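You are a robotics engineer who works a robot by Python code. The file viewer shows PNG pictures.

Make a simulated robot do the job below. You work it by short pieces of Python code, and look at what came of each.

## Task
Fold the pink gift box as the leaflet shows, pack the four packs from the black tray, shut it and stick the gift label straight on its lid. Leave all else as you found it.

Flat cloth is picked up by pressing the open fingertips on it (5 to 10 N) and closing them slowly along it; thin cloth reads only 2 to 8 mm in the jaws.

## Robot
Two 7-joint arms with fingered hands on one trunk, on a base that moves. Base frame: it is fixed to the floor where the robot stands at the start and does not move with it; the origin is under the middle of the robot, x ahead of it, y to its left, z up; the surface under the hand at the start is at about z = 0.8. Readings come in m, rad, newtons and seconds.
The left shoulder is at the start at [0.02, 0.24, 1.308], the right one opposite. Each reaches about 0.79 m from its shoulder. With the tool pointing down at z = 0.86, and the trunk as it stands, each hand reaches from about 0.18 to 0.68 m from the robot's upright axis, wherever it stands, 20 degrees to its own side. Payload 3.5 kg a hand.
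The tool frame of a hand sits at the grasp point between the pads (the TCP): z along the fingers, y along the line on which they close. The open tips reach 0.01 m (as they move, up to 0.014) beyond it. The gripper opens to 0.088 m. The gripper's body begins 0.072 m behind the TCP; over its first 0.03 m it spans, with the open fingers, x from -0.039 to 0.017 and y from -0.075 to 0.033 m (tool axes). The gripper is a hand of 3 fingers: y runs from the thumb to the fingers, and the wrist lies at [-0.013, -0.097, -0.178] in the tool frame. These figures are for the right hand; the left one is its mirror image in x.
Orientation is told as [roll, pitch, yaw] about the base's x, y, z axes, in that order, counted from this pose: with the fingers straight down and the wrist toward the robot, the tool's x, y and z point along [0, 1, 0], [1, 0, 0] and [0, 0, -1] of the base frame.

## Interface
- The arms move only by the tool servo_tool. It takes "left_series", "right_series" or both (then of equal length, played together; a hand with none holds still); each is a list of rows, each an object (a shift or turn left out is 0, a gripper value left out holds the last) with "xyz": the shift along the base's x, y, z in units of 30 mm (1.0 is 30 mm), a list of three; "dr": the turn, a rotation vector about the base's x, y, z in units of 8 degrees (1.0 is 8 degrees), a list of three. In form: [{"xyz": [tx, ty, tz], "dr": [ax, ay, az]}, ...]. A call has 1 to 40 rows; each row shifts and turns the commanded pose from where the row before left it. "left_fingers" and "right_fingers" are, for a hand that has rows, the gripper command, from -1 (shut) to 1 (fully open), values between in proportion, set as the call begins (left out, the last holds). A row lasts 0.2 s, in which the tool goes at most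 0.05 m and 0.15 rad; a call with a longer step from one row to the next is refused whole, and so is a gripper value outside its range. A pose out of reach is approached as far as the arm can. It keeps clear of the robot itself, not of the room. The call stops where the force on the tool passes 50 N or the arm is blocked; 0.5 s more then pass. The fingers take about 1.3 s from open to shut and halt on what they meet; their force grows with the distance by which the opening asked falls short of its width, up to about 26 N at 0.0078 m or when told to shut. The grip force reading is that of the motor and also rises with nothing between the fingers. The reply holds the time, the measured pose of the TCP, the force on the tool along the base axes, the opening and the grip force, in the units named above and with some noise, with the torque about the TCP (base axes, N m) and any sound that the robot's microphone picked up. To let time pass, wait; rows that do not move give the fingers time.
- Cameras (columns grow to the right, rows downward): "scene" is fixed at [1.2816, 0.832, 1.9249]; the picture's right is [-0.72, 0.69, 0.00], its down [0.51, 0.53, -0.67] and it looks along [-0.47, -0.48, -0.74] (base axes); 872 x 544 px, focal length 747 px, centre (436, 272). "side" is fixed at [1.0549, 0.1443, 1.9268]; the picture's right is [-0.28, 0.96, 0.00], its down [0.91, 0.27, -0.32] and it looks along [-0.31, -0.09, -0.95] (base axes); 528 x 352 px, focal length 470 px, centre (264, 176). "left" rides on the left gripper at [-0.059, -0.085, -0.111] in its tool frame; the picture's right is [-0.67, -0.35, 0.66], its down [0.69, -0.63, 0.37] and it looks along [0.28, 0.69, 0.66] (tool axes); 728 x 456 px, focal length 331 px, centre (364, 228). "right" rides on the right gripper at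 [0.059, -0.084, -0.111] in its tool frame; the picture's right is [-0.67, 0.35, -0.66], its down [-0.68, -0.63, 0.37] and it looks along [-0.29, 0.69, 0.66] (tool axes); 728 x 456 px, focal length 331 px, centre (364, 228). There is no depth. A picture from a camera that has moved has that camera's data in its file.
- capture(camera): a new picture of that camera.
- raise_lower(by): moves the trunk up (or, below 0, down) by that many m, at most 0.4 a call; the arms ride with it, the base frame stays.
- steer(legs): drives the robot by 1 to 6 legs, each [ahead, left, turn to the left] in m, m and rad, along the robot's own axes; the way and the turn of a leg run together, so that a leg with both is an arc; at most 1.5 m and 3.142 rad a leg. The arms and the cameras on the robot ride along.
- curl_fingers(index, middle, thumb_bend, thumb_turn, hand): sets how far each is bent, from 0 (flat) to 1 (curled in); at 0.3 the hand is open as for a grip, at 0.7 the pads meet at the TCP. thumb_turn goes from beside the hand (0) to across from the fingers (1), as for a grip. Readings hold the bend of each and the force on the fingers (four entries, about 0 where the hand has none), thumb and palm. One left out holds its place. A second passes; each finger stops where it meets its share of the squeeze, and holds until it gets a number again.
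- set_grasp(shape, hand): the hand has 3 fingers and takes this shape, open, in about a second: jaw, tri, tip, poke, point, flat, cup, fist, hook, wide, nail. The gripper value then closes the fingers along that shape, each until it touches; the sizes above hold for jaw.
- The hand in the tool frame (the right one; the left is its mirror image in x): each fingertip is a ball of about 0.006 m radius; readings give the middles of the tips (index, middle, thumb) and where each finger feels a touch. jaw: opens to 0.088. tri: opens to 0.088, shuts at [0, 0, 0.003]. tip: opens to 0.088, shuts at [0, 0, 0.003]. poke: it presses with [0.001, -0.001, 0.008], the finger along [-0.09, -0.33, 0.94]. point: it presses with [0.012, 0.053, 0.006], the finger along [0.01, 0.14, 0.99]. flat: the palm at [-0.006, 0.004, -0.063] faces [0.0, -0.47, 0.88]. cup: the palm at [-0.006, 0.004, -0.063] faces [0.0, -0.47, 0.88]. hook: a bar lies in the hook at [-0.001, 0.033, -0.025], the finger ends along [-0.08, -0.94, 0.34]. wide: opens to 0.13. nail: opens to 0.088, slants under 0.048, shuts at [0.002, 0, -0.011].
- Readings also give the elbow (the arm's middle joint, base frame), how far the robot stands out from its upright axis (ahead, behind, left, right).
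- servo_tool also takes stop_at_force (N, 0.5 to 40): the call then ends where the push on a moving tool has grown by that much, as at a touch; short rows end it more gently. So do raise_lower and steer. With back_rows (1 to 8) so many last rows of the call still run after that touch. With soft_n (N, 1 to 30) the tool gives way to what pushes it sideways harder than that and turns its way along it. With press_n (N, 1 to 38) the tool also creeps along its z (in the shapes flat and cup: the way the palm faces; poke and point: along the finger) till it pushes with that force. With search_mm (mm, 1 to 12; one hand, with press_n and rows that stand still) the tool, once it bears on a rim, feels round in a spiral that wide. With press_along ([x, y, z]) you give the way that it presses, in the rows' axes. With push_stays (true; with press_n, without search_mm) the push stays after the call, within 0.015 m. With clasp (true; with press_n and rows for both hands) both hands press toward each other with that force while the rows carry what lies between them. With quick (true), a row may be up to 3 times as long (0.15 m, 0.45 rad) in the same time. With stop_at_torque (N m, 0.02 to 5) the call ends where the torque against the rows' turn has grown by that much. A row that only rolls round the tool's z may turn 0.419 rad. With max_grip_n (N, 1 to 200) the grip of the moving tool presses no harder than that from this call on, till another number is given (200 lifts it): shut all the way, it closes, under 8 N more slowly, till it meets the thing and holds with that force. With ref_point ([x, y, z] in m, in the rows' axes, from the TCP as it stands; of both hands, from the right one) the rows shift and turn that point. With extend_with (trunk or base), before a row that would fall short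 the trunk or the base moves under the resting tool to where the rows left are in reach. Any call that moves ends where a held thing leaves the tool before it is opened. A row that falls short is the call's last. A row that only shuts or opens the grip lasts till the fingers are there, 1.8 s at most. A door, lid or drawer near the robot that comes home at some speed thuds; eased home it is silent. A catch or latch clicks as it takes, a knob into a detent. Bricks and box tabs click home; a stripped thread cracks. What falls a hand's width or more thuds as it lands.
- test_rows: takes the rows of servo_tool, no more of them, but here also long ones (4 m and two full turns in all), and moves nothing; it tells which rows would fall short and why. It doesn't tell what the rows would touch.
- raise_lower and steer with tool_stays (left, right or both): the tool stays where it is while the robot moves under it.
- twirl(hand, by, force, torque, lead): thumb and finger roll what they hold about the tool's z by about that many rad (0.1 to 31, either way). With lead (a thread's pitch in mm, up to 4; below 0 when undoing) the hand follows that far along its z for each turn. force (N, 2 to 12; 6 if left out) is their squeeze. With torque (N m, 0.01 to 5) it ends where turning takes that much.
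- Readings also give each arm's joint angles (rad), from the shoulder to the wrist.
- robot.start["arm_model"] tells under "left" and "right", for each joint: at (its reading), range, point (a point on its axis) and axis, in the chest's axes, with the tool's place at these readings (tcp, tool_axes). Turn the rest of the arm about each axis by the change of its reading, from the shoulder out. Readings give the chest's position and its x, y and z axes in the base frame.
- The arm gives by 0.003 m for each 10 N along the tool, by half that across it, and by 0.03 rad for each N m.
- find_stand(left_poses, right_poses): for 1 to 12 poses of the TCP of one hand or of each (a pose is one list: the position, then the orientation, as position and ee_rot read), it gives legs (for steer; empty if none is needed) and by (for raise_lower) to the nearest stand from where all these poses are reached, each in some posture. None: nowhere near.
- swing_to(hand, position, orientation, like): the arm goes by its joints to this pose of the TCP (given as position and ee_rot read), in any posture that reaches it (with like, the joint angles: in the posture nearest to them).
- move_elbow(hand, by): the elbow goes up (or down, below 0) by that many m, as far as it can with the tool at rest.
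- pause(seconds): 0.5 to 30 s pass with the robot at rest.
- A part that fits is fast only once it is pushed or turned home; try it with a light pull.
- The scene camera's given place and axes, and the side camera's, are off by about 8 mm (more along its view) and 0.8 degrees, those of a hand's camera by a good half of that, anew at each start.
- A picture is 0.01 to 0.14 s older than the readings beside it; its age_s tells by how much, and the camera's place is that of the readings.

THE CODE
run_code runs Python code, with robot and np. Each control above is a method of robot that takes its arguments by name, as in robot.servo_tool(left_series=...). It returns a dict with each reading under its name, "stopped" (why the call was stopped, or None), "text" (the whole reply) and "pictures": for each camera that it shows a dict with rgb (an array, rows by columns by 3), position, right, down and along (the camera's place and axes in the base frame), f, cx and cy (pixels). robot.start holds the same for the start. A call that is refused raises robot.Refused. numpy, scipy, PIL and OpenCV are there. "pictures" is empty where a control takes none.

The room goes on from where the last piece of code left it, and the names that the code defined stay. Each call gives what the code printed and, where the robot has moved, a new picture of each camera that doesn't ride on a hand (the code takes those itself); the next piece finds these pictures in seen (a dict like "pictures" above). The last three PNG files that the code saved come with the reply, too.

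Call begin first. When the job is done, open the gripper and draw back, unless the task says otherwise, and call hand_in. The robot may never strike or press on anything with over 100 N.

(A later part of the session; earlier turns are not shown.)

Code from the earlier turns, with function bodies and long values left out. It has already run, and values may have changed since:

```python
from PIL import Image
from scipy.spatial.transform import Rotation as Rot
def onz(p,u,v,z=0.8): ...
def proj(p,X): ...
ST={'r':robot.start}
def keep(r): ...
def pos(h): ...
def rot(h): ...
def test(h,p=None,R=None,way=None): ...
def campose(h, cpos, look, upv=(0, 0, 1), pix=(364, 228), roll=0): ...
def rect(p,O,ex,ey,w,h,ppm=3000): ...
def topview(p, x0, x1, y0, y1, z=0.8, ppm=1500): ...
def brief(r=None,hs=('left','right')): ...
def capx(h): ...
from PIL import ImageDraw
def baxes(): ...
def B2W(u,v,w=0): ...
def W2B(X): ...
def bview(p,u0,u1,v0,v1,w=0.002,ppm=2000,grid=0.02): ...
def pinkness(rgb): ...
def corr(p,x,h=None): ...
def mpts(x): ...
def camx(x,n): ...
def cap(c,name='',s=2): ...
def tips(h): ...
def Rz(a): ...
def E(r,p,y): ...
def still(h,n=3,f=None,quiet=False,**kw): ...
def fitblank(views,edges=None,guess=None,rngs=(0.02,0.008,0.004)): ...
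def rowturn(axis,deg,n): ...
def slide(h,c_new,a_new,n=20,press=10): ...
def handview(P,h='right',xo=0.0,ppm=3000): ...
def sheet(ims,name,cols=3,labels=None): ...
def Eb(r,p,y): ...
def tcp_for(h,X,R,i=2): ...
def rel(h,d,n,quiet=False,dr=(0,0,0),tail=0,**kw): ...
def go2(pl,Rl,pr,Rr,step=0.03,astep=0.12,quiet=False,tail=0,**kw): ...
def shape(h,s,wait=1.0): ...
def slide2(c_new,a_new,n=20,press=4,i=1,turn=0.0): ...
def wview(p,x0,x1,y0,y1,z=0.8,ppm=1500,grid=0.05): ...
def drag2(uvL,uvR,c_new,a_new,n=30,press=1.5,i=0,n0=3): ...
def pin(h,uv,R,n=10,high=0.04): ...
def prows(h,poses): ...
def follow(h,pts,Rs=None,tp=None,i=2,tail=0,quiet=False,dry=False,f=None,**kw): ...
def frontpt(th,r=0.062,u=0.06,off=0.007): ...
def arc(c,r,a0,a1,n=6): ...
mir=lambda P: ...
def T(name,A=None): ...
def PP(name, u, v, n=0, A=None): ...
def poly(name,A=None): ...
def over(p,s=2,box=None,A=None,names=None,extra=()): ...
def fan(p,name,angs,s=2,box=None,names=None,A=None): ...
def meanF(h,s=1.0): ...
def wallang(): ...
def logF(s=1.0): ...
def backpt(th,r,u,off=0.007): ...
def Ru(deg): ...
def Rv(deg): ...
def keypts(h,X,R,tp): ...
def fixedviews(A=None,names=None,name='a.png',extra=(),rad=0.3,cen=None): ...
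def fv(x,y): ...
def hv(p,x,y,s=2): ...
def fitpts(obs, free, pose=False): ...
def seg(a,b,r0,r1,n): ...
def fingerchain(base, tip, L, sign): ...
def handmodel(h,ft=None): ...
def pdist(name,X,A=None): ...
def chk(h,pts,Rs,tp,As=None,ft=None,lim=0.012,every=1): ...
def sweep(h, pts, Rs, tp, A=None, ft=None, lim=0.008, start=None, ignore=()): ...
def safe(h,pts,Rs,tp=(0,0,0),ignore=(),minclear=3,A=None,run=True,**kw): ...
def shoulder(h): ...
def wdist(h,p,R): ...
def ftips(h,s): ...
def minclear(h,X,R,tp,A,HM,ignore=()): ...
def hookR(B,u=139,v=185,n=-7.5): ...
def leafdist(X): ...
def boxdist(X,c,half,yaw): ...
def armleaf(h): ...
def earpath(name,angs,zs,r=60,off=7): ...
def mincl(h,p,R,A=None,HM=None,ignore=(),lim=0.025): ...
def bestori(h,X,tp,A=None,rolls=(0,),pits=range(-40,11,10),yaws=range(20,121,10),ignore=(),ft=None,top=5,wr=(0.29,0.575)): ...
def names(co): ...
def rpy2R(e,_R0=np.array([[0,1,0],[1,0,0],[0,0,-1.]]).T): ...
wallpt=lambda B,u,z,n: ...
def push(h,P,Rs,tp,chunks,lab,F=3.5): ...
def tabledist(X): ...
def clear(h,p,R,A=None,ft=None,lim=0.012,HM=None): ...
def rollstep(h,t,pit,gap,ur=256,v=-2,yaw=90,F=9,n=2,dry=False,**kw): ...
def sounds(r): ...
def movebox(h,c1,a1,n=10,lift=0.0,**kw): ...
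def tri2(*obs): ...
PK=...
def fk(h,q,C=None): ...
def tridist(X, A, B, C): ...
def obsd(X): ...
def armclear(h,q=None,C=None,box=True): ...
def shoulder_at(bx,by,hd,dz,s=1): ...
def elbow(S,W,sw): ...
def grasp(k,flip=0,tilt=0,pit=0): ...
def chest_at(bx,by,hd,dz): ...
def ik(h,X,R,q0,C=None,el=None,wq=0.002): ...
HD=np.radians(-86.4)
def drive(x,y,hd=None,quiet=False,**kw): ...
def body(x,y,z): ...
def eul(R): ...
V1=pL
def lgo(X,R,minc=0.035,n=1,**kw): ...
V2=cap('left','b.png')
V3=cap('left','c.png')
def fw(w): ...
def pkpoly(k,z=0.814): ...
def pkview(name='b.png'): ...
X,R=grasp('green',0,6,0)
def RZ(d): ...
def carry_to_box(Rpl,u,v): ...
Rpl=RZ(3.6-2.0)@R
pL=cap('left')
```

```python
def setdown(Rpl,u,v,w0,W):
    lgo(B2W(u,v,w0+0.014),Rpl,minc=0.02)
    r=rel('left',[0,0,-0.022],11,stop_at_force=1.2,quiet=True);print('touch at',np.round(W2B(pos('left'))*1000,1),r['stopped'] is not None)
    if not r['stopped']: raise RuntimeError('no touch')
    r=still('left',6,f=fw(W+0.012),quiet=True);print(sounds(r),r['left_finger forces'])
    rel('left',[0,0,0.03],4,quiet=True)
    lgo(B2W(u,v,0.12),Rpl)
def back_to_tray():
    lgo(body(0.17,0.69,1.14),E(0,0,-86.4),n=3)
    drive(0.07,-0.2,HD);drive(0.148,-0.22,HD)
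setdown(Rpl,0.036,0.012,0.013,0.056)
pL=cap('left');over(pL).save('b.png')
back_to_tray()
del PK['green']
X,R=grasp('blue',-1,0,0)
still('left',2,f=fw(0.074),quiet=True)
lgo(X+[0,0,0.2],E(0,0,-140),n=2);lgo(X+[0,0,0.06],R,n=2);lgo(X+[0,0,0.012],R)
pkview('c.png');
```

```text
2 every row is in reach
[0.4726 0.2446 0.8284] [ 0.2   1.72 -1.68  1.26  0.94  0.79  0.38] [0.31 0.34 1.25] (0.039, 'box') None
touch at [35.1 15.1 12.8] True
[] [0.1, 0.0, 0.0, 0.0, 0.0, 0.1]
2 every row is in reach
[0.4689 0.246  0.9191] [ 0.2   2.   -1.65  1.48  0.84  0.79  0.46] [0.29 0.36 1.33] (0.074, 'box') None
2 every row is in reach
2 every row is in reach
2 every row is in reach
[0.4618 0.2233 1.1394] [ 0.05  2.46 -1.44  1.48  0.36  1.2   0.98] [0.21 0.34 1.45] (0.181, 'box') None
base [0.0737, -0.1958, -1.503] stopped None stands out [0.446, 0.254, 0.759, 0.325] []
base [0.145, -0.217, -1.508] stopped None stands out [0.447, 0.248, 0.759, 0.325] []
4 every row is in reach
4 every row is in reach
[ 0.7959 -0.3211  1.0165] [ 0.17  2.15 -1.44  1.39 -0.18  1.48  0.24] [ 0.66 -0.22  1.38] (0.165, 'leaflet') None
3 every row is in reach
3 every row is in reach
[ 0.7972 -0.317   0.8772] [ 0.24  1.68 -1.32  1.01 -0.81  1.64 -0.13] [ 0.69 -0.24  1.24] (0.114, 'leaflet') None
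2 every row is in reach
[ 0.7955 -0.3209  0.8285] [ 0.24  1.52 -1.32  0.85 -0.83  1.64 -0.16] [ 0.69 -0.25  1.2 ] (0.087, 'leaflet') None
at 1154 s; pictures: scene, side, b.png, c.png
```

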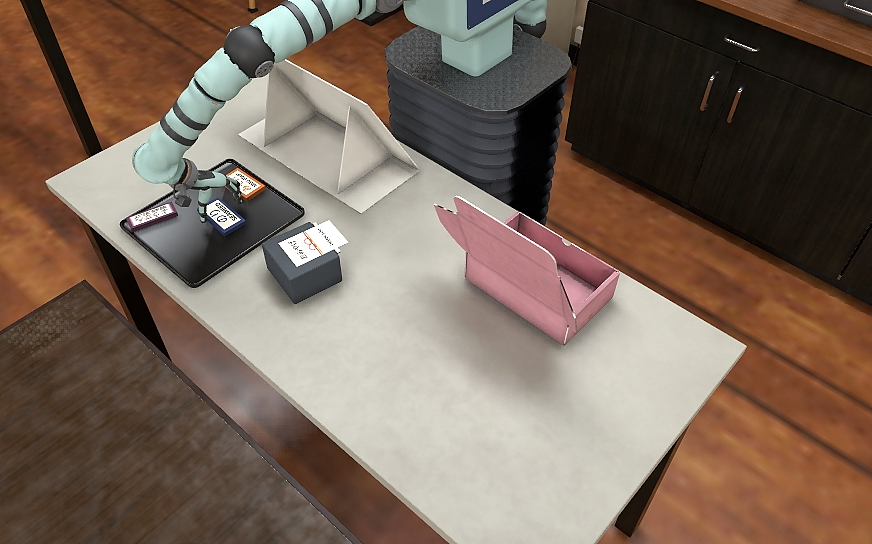

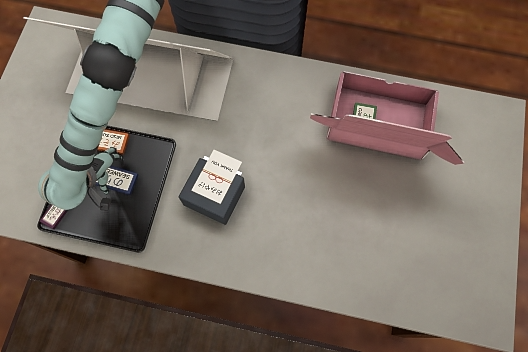

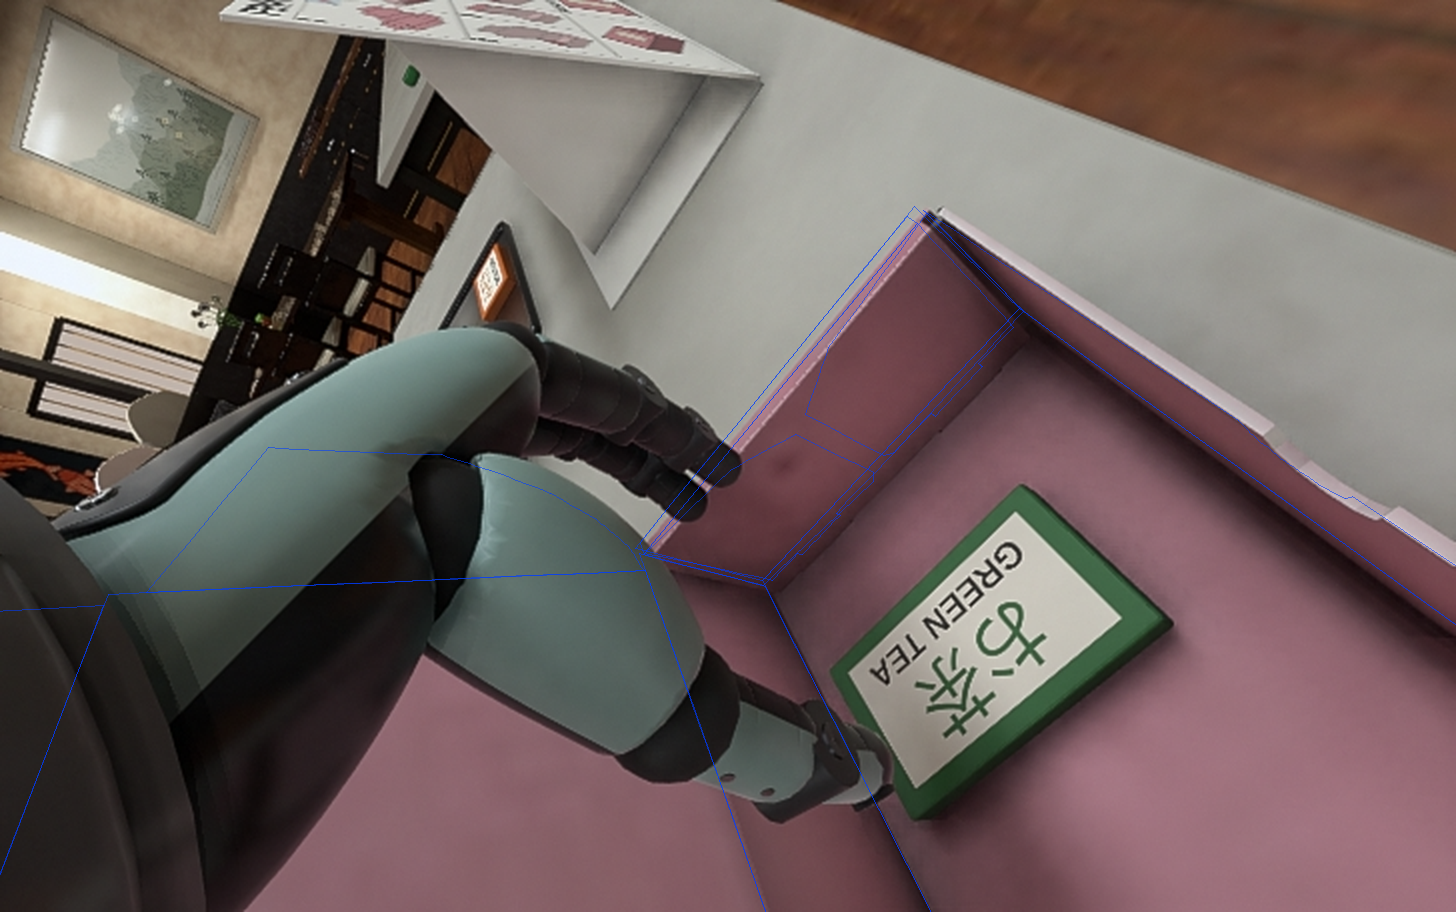

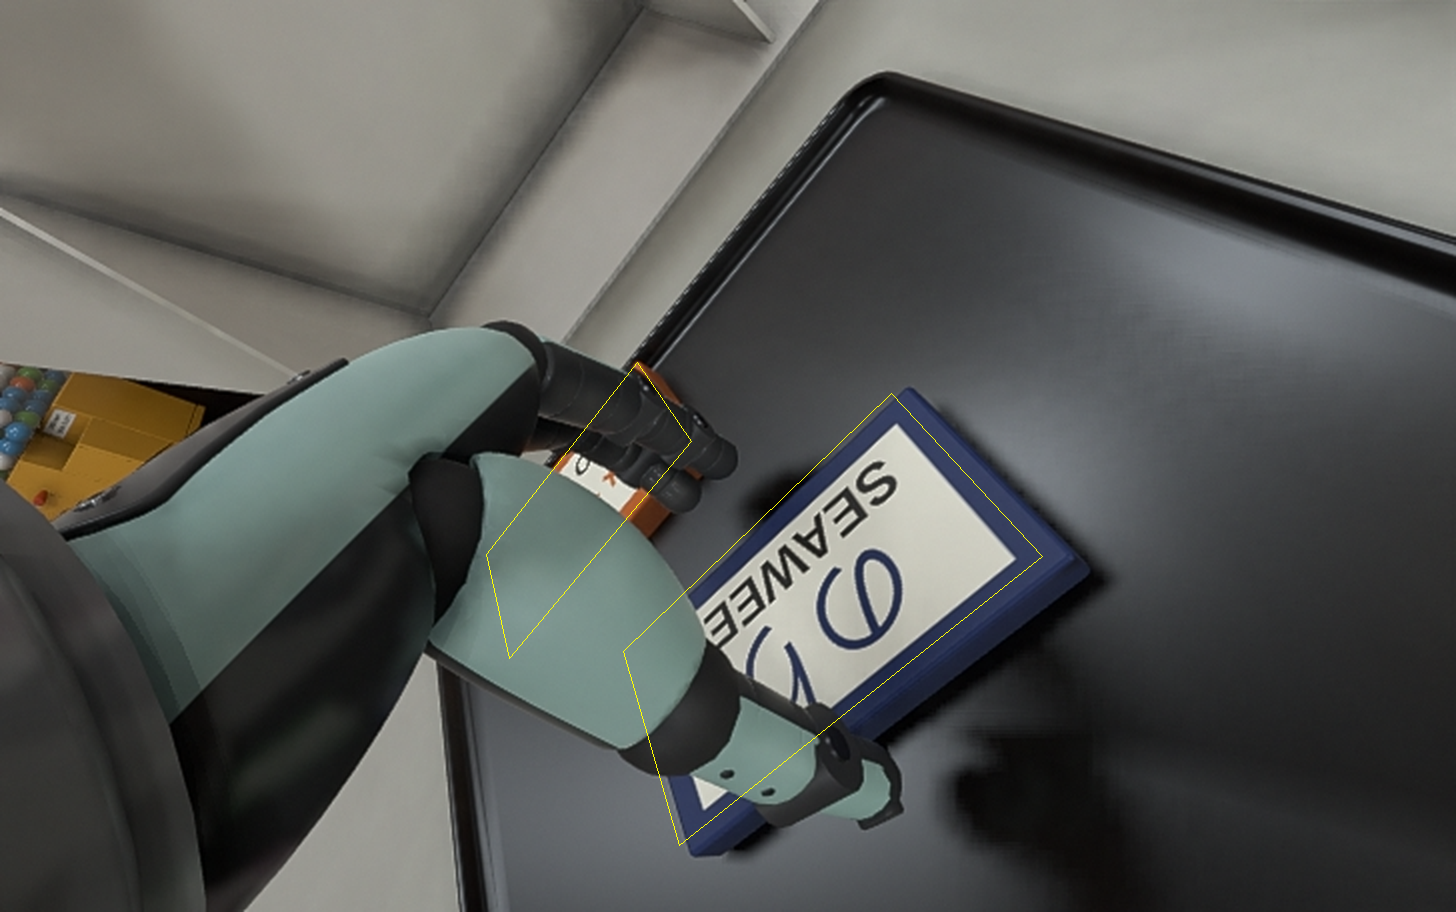

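```python
def pickup(dxy=(0,0),grip=10):
    rel('left',[dxy[0],dxy[1],0],1,quiet=True)
    r=rel('left',[0,0,-0.022],11,stop_at_force=1.5,quiet=True);print('touch',pos('left'),np.round(tips('left')[:,2],4),r['stopped'] is not None,armclear('left'))
    if pos('left')[2]>0.8175: raise RuntimeError('touched too high')
    r=still('left',8,f=-1,max_grip_n=grip,quiet=True);print(r['left_gripper_width'],r['left_finger forces'],r['left_mean force'])
    r=rel('left',[0,0,0.03],5,tail=3,quiet=True);print(r['left_gripper_width'],r['left_finger forces'],r['left_mean force'],r['left_touch'] if 'left_touch' in r else None,r['stopped'])
    return r
r=pickup((0.002,0.002))
pkview('c.png');
```

```text
touch [ 0.7992 -0.3218  0.8127] [0.8093 0.8101 0.8091] True (0.074, 'leaflet')
0.051 [6.5, 4.0, 0.0, 0.0, 9.7, 0.1] [-0.26, 0.12, 1.48]
0.051 [5.8, 3.8, 0.0, 0.0, 9.7, 0.0] [0.09, -0.25, 0.31] [[-0.0046, 0.0256, 0.0028], [0.0101, 0.026, 0.0027], [0.0002, -0.0281, 0.003]] None
at 1161 s; pictures: scene, side, c.png
```

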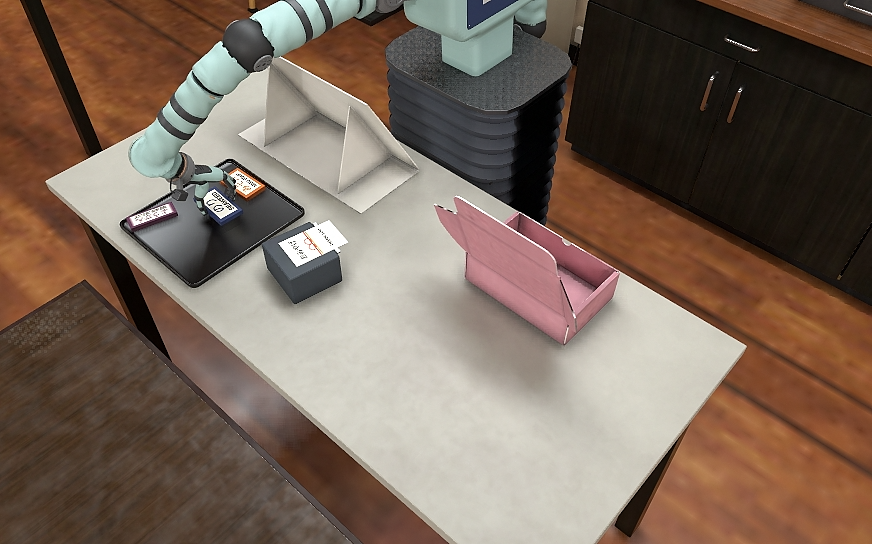

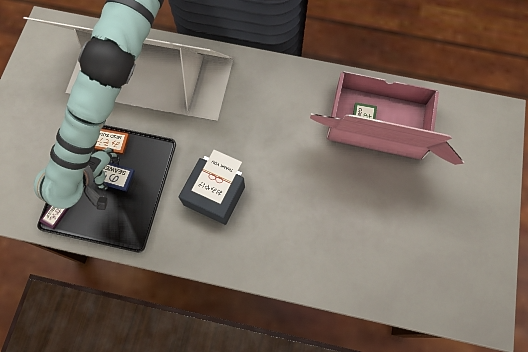

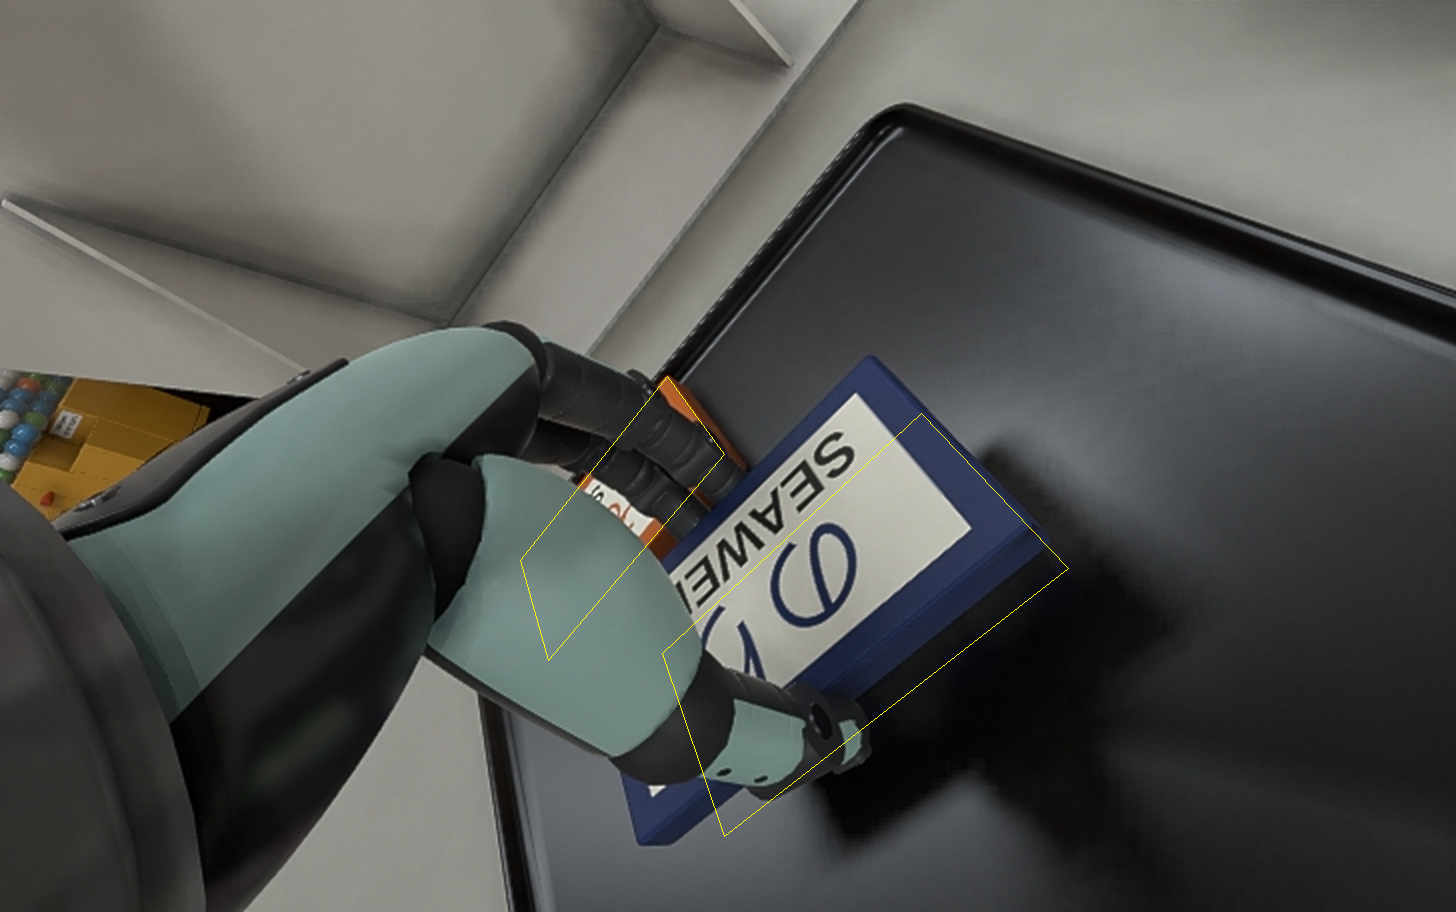

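```python
Rpl=E(0,0,-86.4);del PK['blue']
carry_to_box(Rpl,-0.040,0.011)
setdown(Rpl,-0.040,0.011,0.013,0.053)
pL=cap('left');over(pL).save('b.png')
back_to_tray()
lgo(np.array([0.77,-0.36,0.98]),E(0,0,-110),n=2);lgo(np.array([0.74,-0.40,0.89]),E(0,0,-105),n=2)
V4=pkview('c.png')
```

```text
2 every row is in reach
[ 0.7994 -0.3184  0.932 ] [ 0.22  1.83 -1.29  1.12 -0.81  1.7  -0.14] [ 0.69 -0.23  1.29] (0.136, 'leaflet') None
4 every row is in reach
4 every row is in reach
4 every row is in reach
[ 0.8465 -0.345   1.1429] [ 0.07  2.48 -1.45  1.5   0.34  1.2   0.99] [ 0.6  -0.22  1.45] (0.17, 'leaflet') None
base [0.0511, -0.1994, -1.509] stopped None stands out [0.447, 0.253, 0.755, 0.326] []
base [-0.227, 0.4716, -1.526] stopped None stands out [0.447, 0.247, 0.757, 0.324] []
[-49.  11. 343.] 0.0505 [5.9, 3.4, 0.1, 0.1, 9.3, 0.1]
2 every row is in reach
2 every row is in reach
[0.4617 0.3194 1.0002] [ 0.13  2.2  -1.47  1.55  0.56  0.85  0.85] [0.27 0.46 1.39] (0.088, 'box') None
3 every row is in reach
[0.462  0.3211 0.8996] [ 0.14  1.92 -1.5   1.42  0.72  0.77  0.67] [0.3  0.46 1.31] (0.054, 'box') None
2 every row is in reach
[0.4665 0.3198 0.826 ] [ 0.13  1.7  -1.5   1.23  0.74  0.75  0.63] [0.31 0.45 1.25] (0.027, 'box') None
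touch at [-39.9  12.3  12.2] True
[] [0.1, 0.3, 0.0, 0.0, 0.0, 0.1]
2 every row is in reach
[0.466  0.3215 0.9227] [ 0.12  1.98 -1.48  1.42  0.65  0.8   0.74] [0.3  0.45 1.33] (0.055, 'box') None
2 every row is in reach
2 every row is in reach
2 every row is in reach
[0.4677 0.3343 1.1397] [ 0.05  2.48 -1.47  1.5   0.38  1.2   0.96] [0.22 0.46 1.45] (0.177, 'box') None
base [0.0675, -0.2098, -1.518] stopped None stands out [0.449, 0.255, 0.759, 0.323] []
base [0.1411, -0.2235, -1.506] stopped None stands out [0.447, 0.248, 0.757, 0.325] []
2 every row is in reach
2 every row is in reach
[ 0.771  -0.3605  0.9822] [ 0.16  2.2  -1.45  1.68  0.34  0.96  0.56] [ 0.65 -0.22  1.39] (0.169, 'leaflet') None
2 every row is in reach
2 every row is in reach
[ 0.7421 -0.3995  0.8883] [ 0.2   1.97 -1.41  1.7   0.58  0.62  0.53] [ 0.68 -0.23  1.32] (0.152, 'leaflet') None
at 1197 s; pictures: scene, side, b.png, c.png
```

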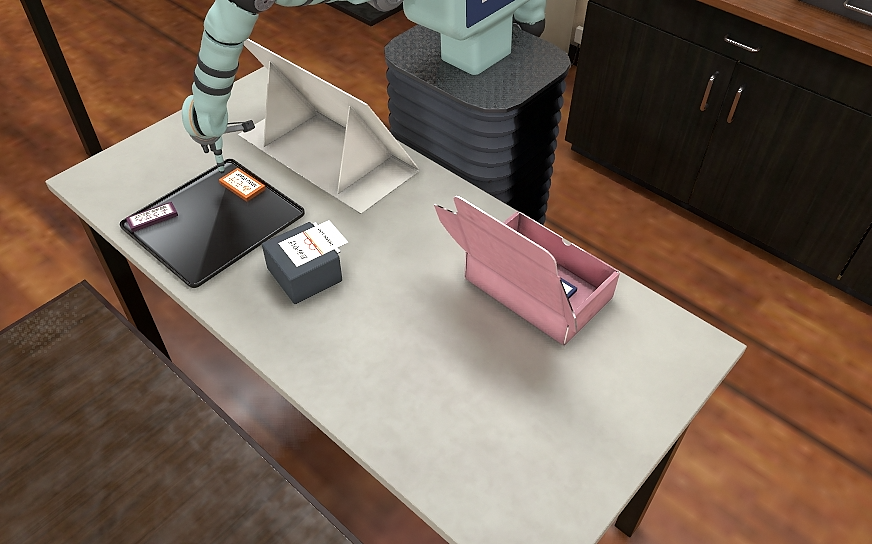

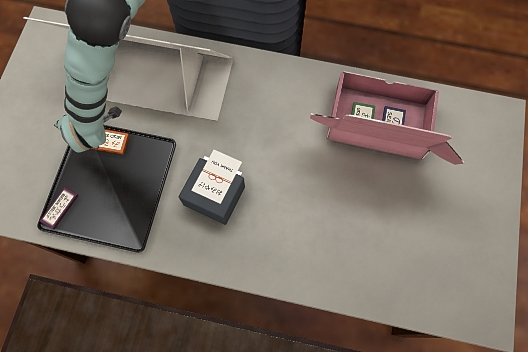

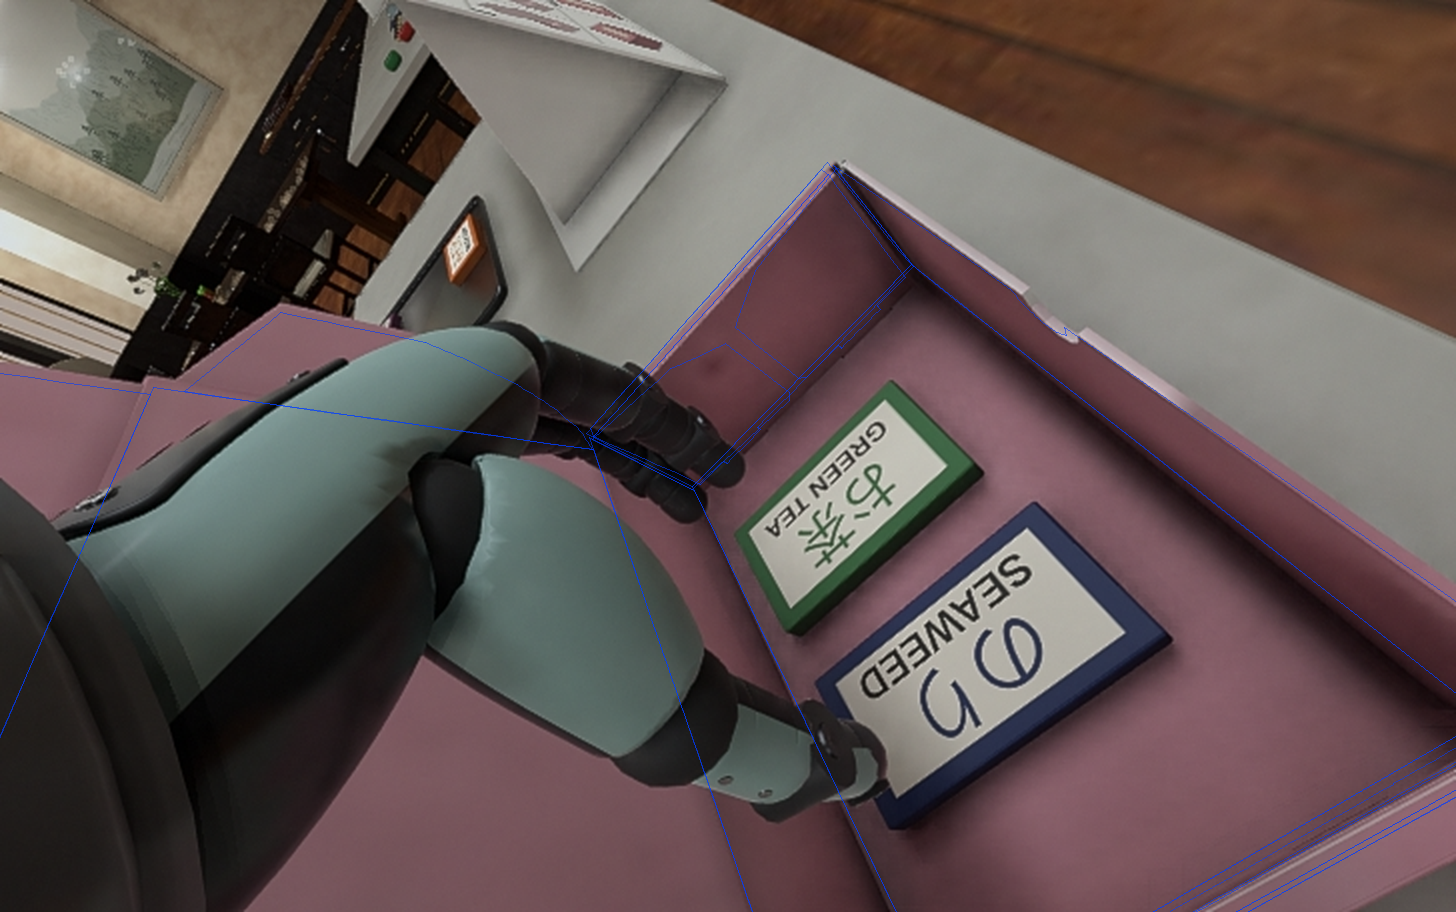

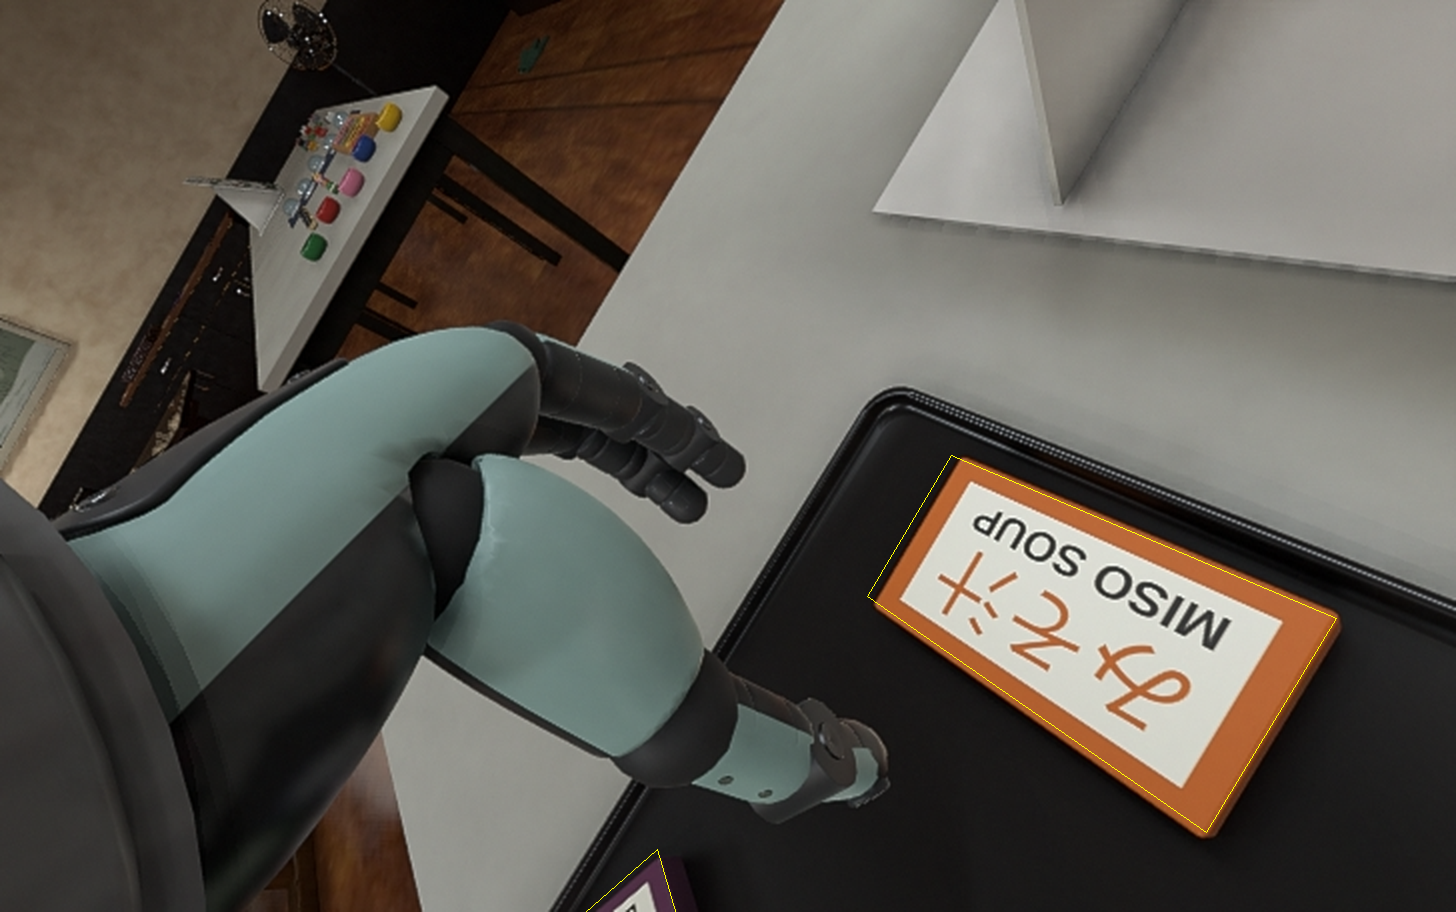

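```python
Image.fromarray(V4['rgb']).crop((410,170,728,350)).resize((1590,900),Image.LANCZOS).save('c.png')
print('rim corner',tri2(hv(V4,900,392),hv(V3,808,256),hv(V2,1120,147),hv(V1,1232,405)))
for z in(0.810,0.814):
    for q in ((1000,425),(1000,440),(1000,455),(1300,548),(1300,563),(1300,582)): print(z,q,np.round(onz(*hv(V4,*q),z),4))
for q in ((960,457),(1340,618),(1210,836),(873,602)): print(q,np.round(onz(*hv(V4,*q),0.814),4))
```

```text
rim corner [ 0.6741 -0.4657  0.8082]
0.81 (1000, 425) [ 0.6691 -0.4214  0.81  ]
0.81 (1000, 440) [ 0.6733 -0.4183  0.81  ]
0.81 (1000, 455) [ 0.6775 -0.4153  0.81  ]
0.81 (1300, 548) [ 0.6648 -0.3412  0.81  ]
0.81 (1300, 563) [ 0.6679 -0.3396  0.81  ]
0.81 (1300, 582) [ 0.6717 -0.3375  0.81  ]
0.814 (1000, 425) [ 0.6698 -0.419   0.814 ]
0.814 (1000, 440) [ 0.674 -0.416  0.814]
0.814 (1000, 455) [ 0.6781 -0.413   0.814 ]
0.814 (1300, 548) [ 0.6657 -0.3405  0.814 ]
0.814 (1300, 563) [ 0.6687 -0.3389  0.814 ]
0.814 (1300, 582) [ 0.6724 -0.3368  0.814 ]
(960, 457) [ 0.6845 -0.4239  0.814 ]
(1340, 618) [ 0.6755 -0.3279  0.814 ]
(1210, 836) [ 0.7287 -0.3224  0.814 ]
(873, 602) [ 0.7383 -0.419   0.814 ]
at 1197 s; pictures: c.png
```

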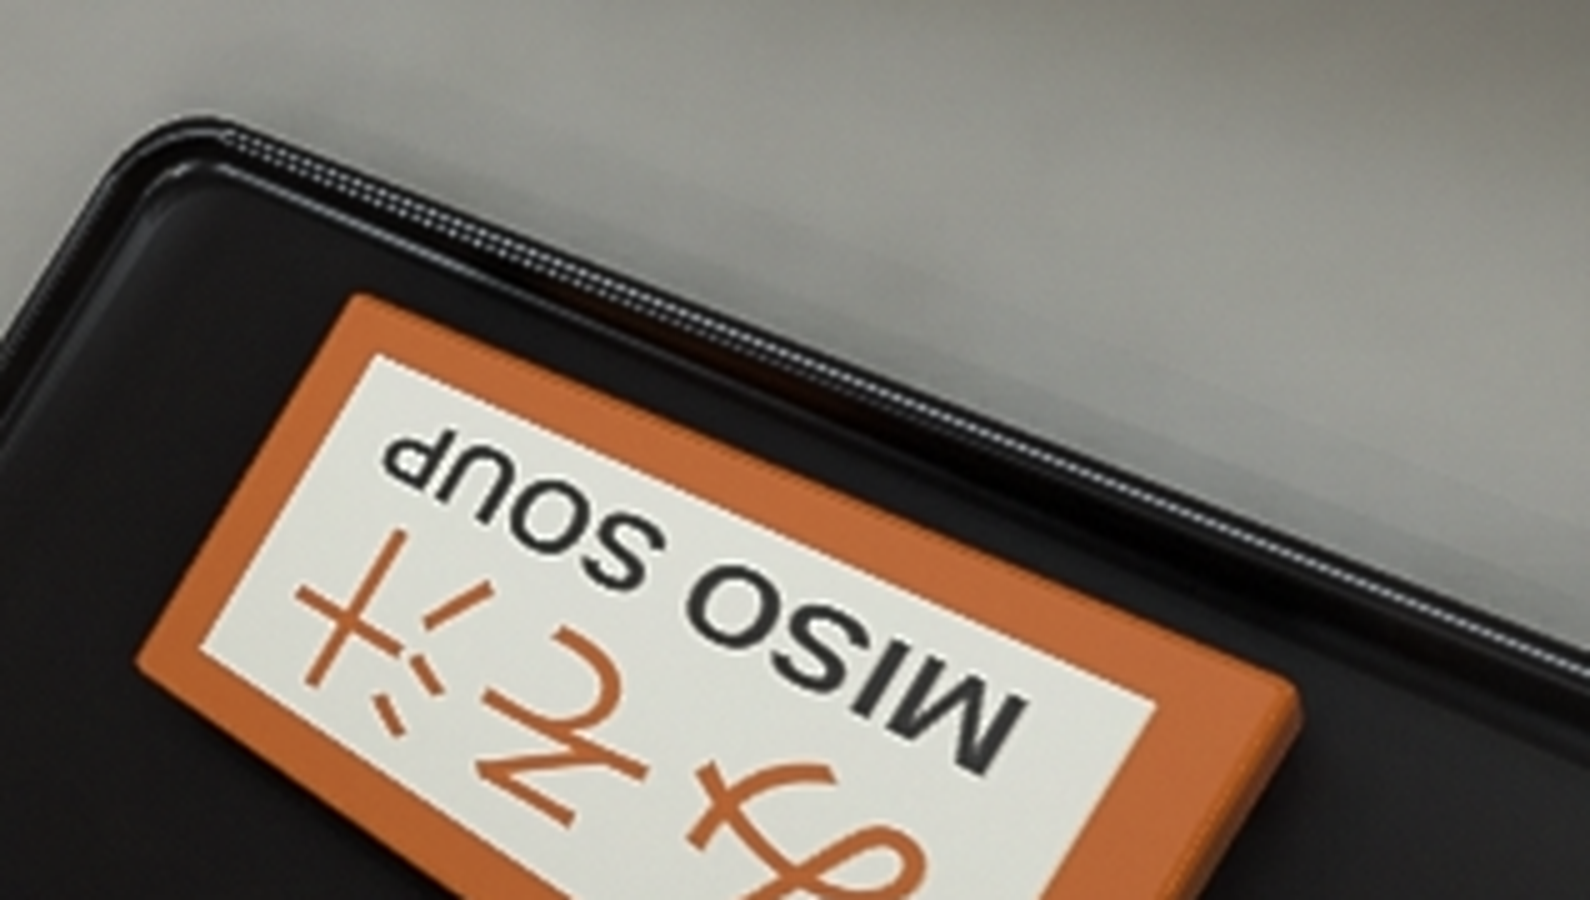

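```python
PK['orange'].update(c=np.array([0.7068,-0.3735]),a=95.5)
X,R=grasp('orange',-1,0,0);nx=-R[:,1]   # toward the thumb (+x)
still('left',2,f=fw(0.074),quiet=True)
X0=X+nx*(0.0085)
lgo(X0+[0,0,0.05],R,n=2);lgo(X0+[0,0,0.012],R)
print(np.round(tips('left'),4))
r=rel('left',[0,0,-0.02],10,stop_at_force=1.2,quiet=True);print(pos('left'),np.round(tips('left'),4),r['left_touch'] if 'left_touch' in r else None)
pkview('b.png')
r=rel('left',nx*0.016,8,stop_at_force=3,quiet=True);print(pos('left'),r['stopped'],r['left_finger forces'])
rel('left',-nx*0.007+[0,0,0.006],2,quiet=True)
pkview('c.png');
```

```text
5 every row is in reach
5 every row is in reach
[ 0.7148 -0.3758  0.8685] [ 0.3   1.78 -1.3   1.42 -0.68  1.26  0.26] [ 0.69 -0.25  1.27] (0.13, 'leaflet') None
1 every row is in reach
[ 0.7143 -0.3721  0.8286] [ 0.27  1.66 -1.31  1.32 -0.67  1.23  0.23] [ 0.69 -0.25  1.24] (0.111, 'table') None
[[ 0.6714 -0.3712  0.8251]
 [ 0.6731 -0.3854  0.8249]
 [ 0.7572 -0.3679  0.8261]]
[ 0.7155 -0.371   0.8205] [[ 0.6726 -0.3701  0.8171]
 [ 0.6742 -0.3838  0.8176]
 [ 0.7584 -0.3668  0.818 ]] [None, [0.0054, 0.0451, 0.0088], None]
[ 0.7315 -0.3695  0.8212] None [0.1, 0.2, 0.1, 0.0, 0.0, 0.0]
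at 1206 s; pictures: scene, side, b.png, c.png
```

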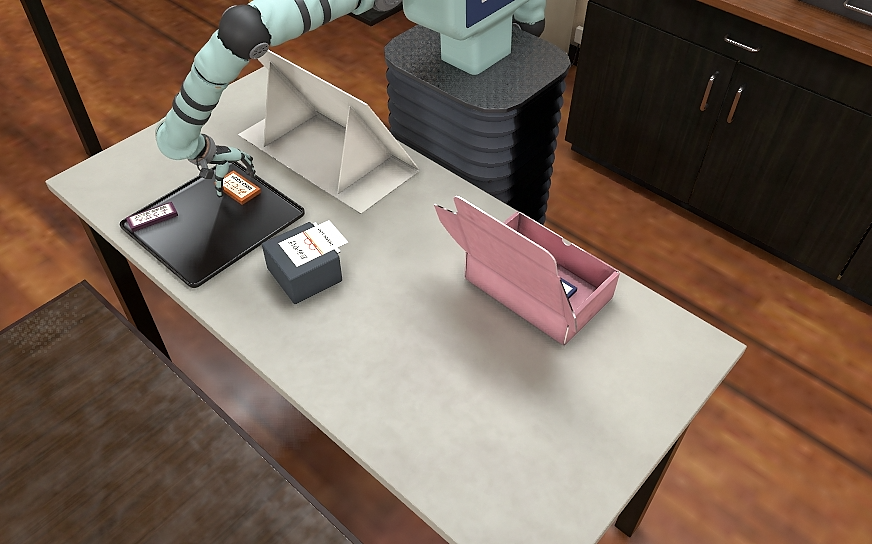

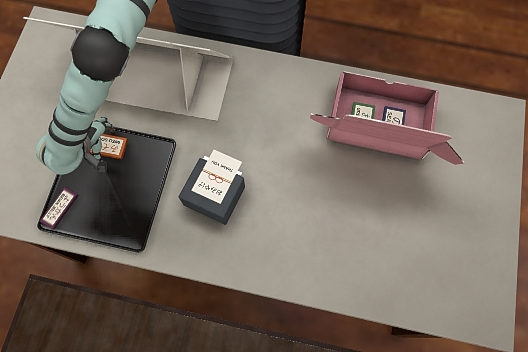

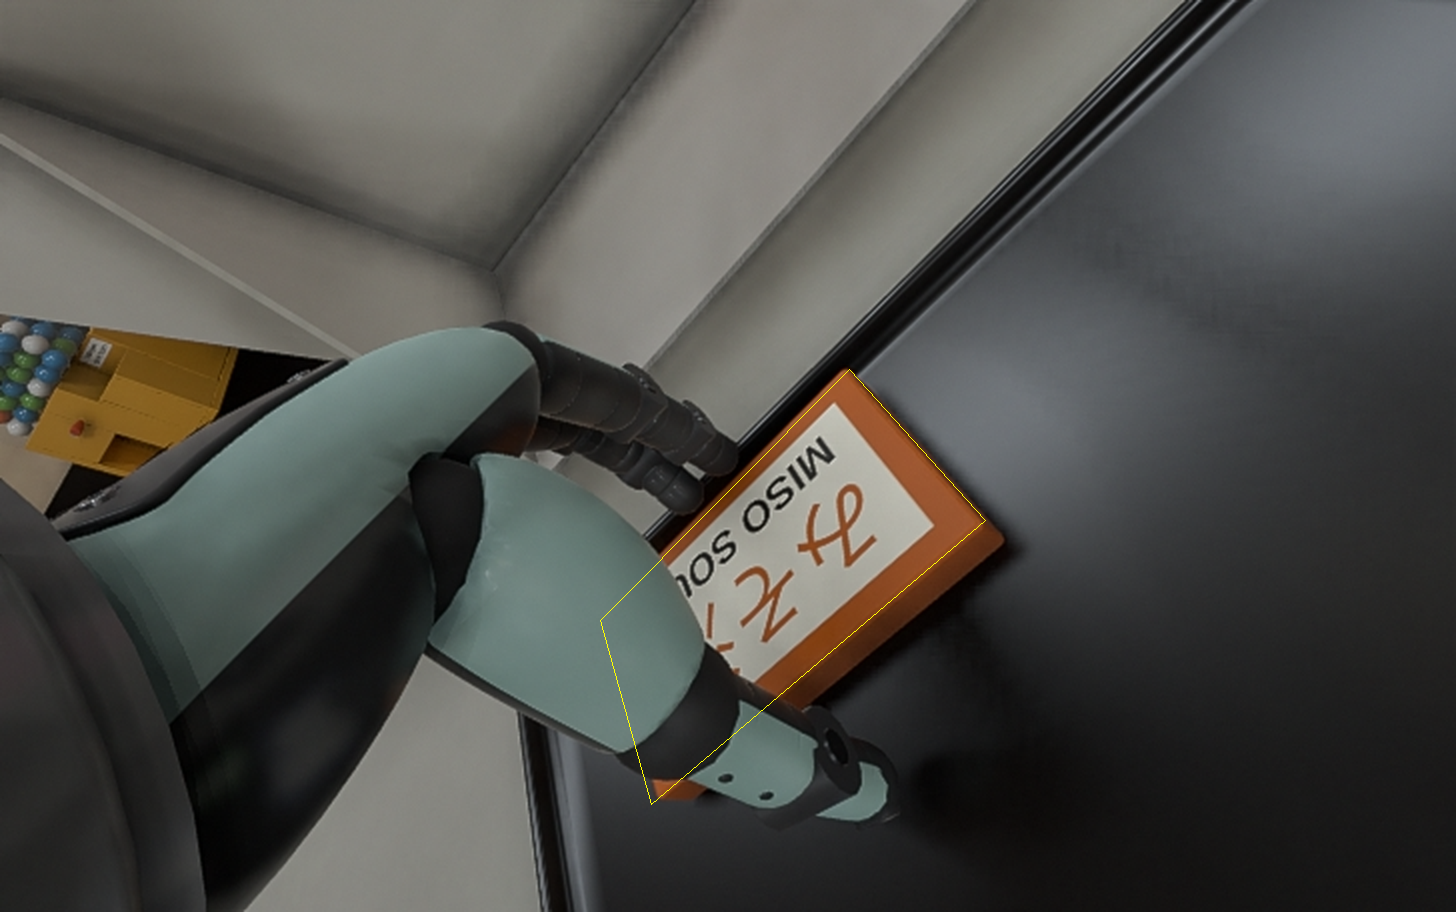

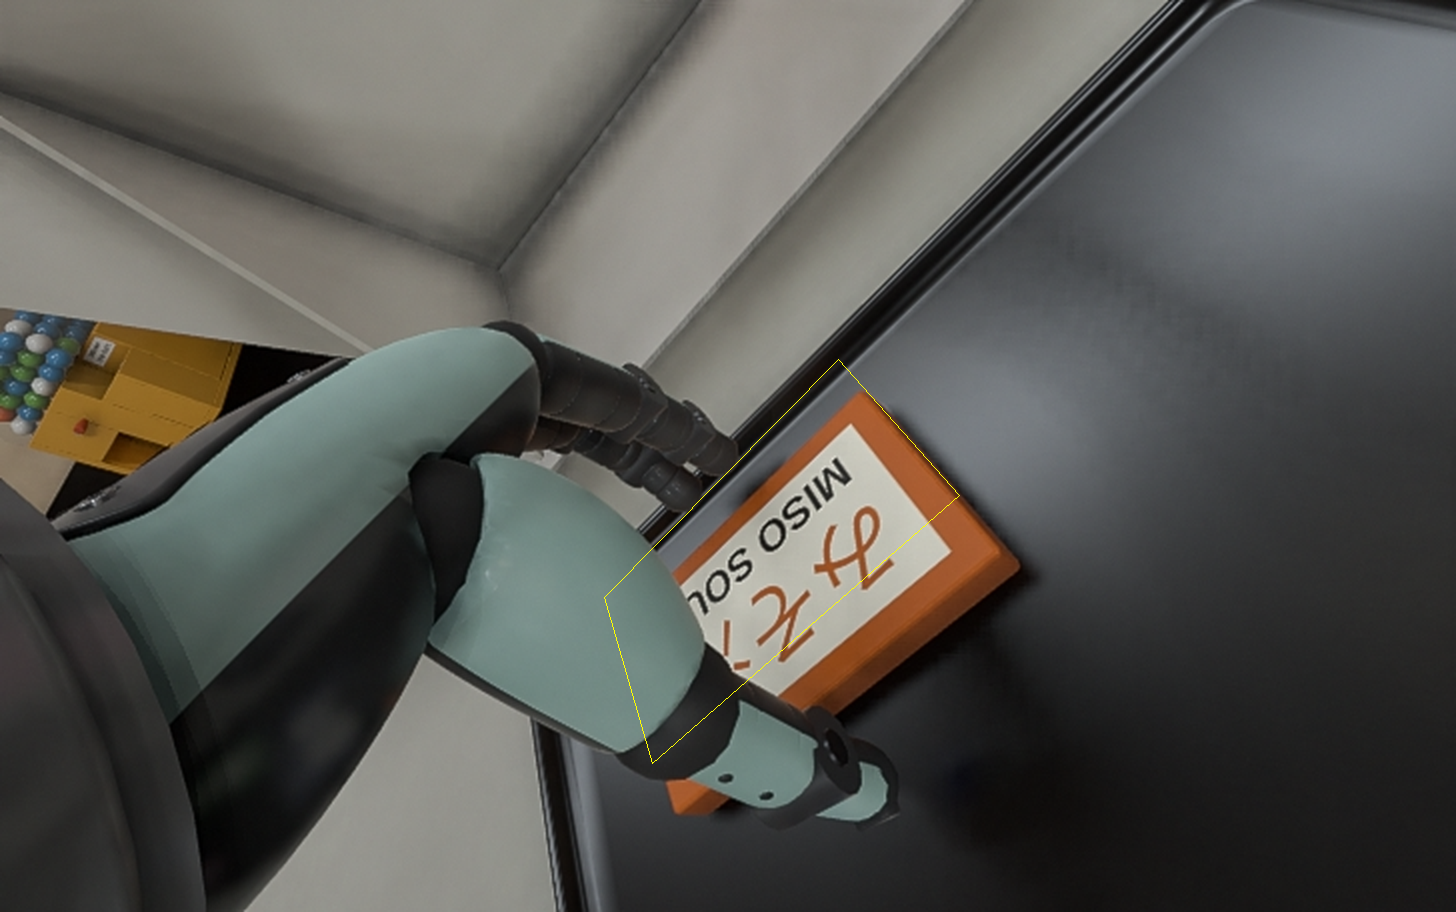

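```python
PK['orange']['c']=np.array([0.722,-0.372])
r=pickup((0.002,-0.002))
pkview('c.png');
```

```text
touch [ 0.7275 -0.372   0.8132] [0.8098 0.8102 0.8107] True (0.097, 'table')
0.0496 [6.1, 4.6, 0.0, 0.1, 9.4, 0.0] [-0.24, 0.01, 0.55]
0.0496 [6.0, 3.7, 0.1, 0.1, 9.7, 0.1] [-0.38, 0.33, -0.41] [[-0.0046, 0.0261, 0.0031], [0.0089, 0.0278, 0.0028], [0.001, -0.0287, 0.0031]] None
at 1213 s; pictures: scene, side, c.png
```

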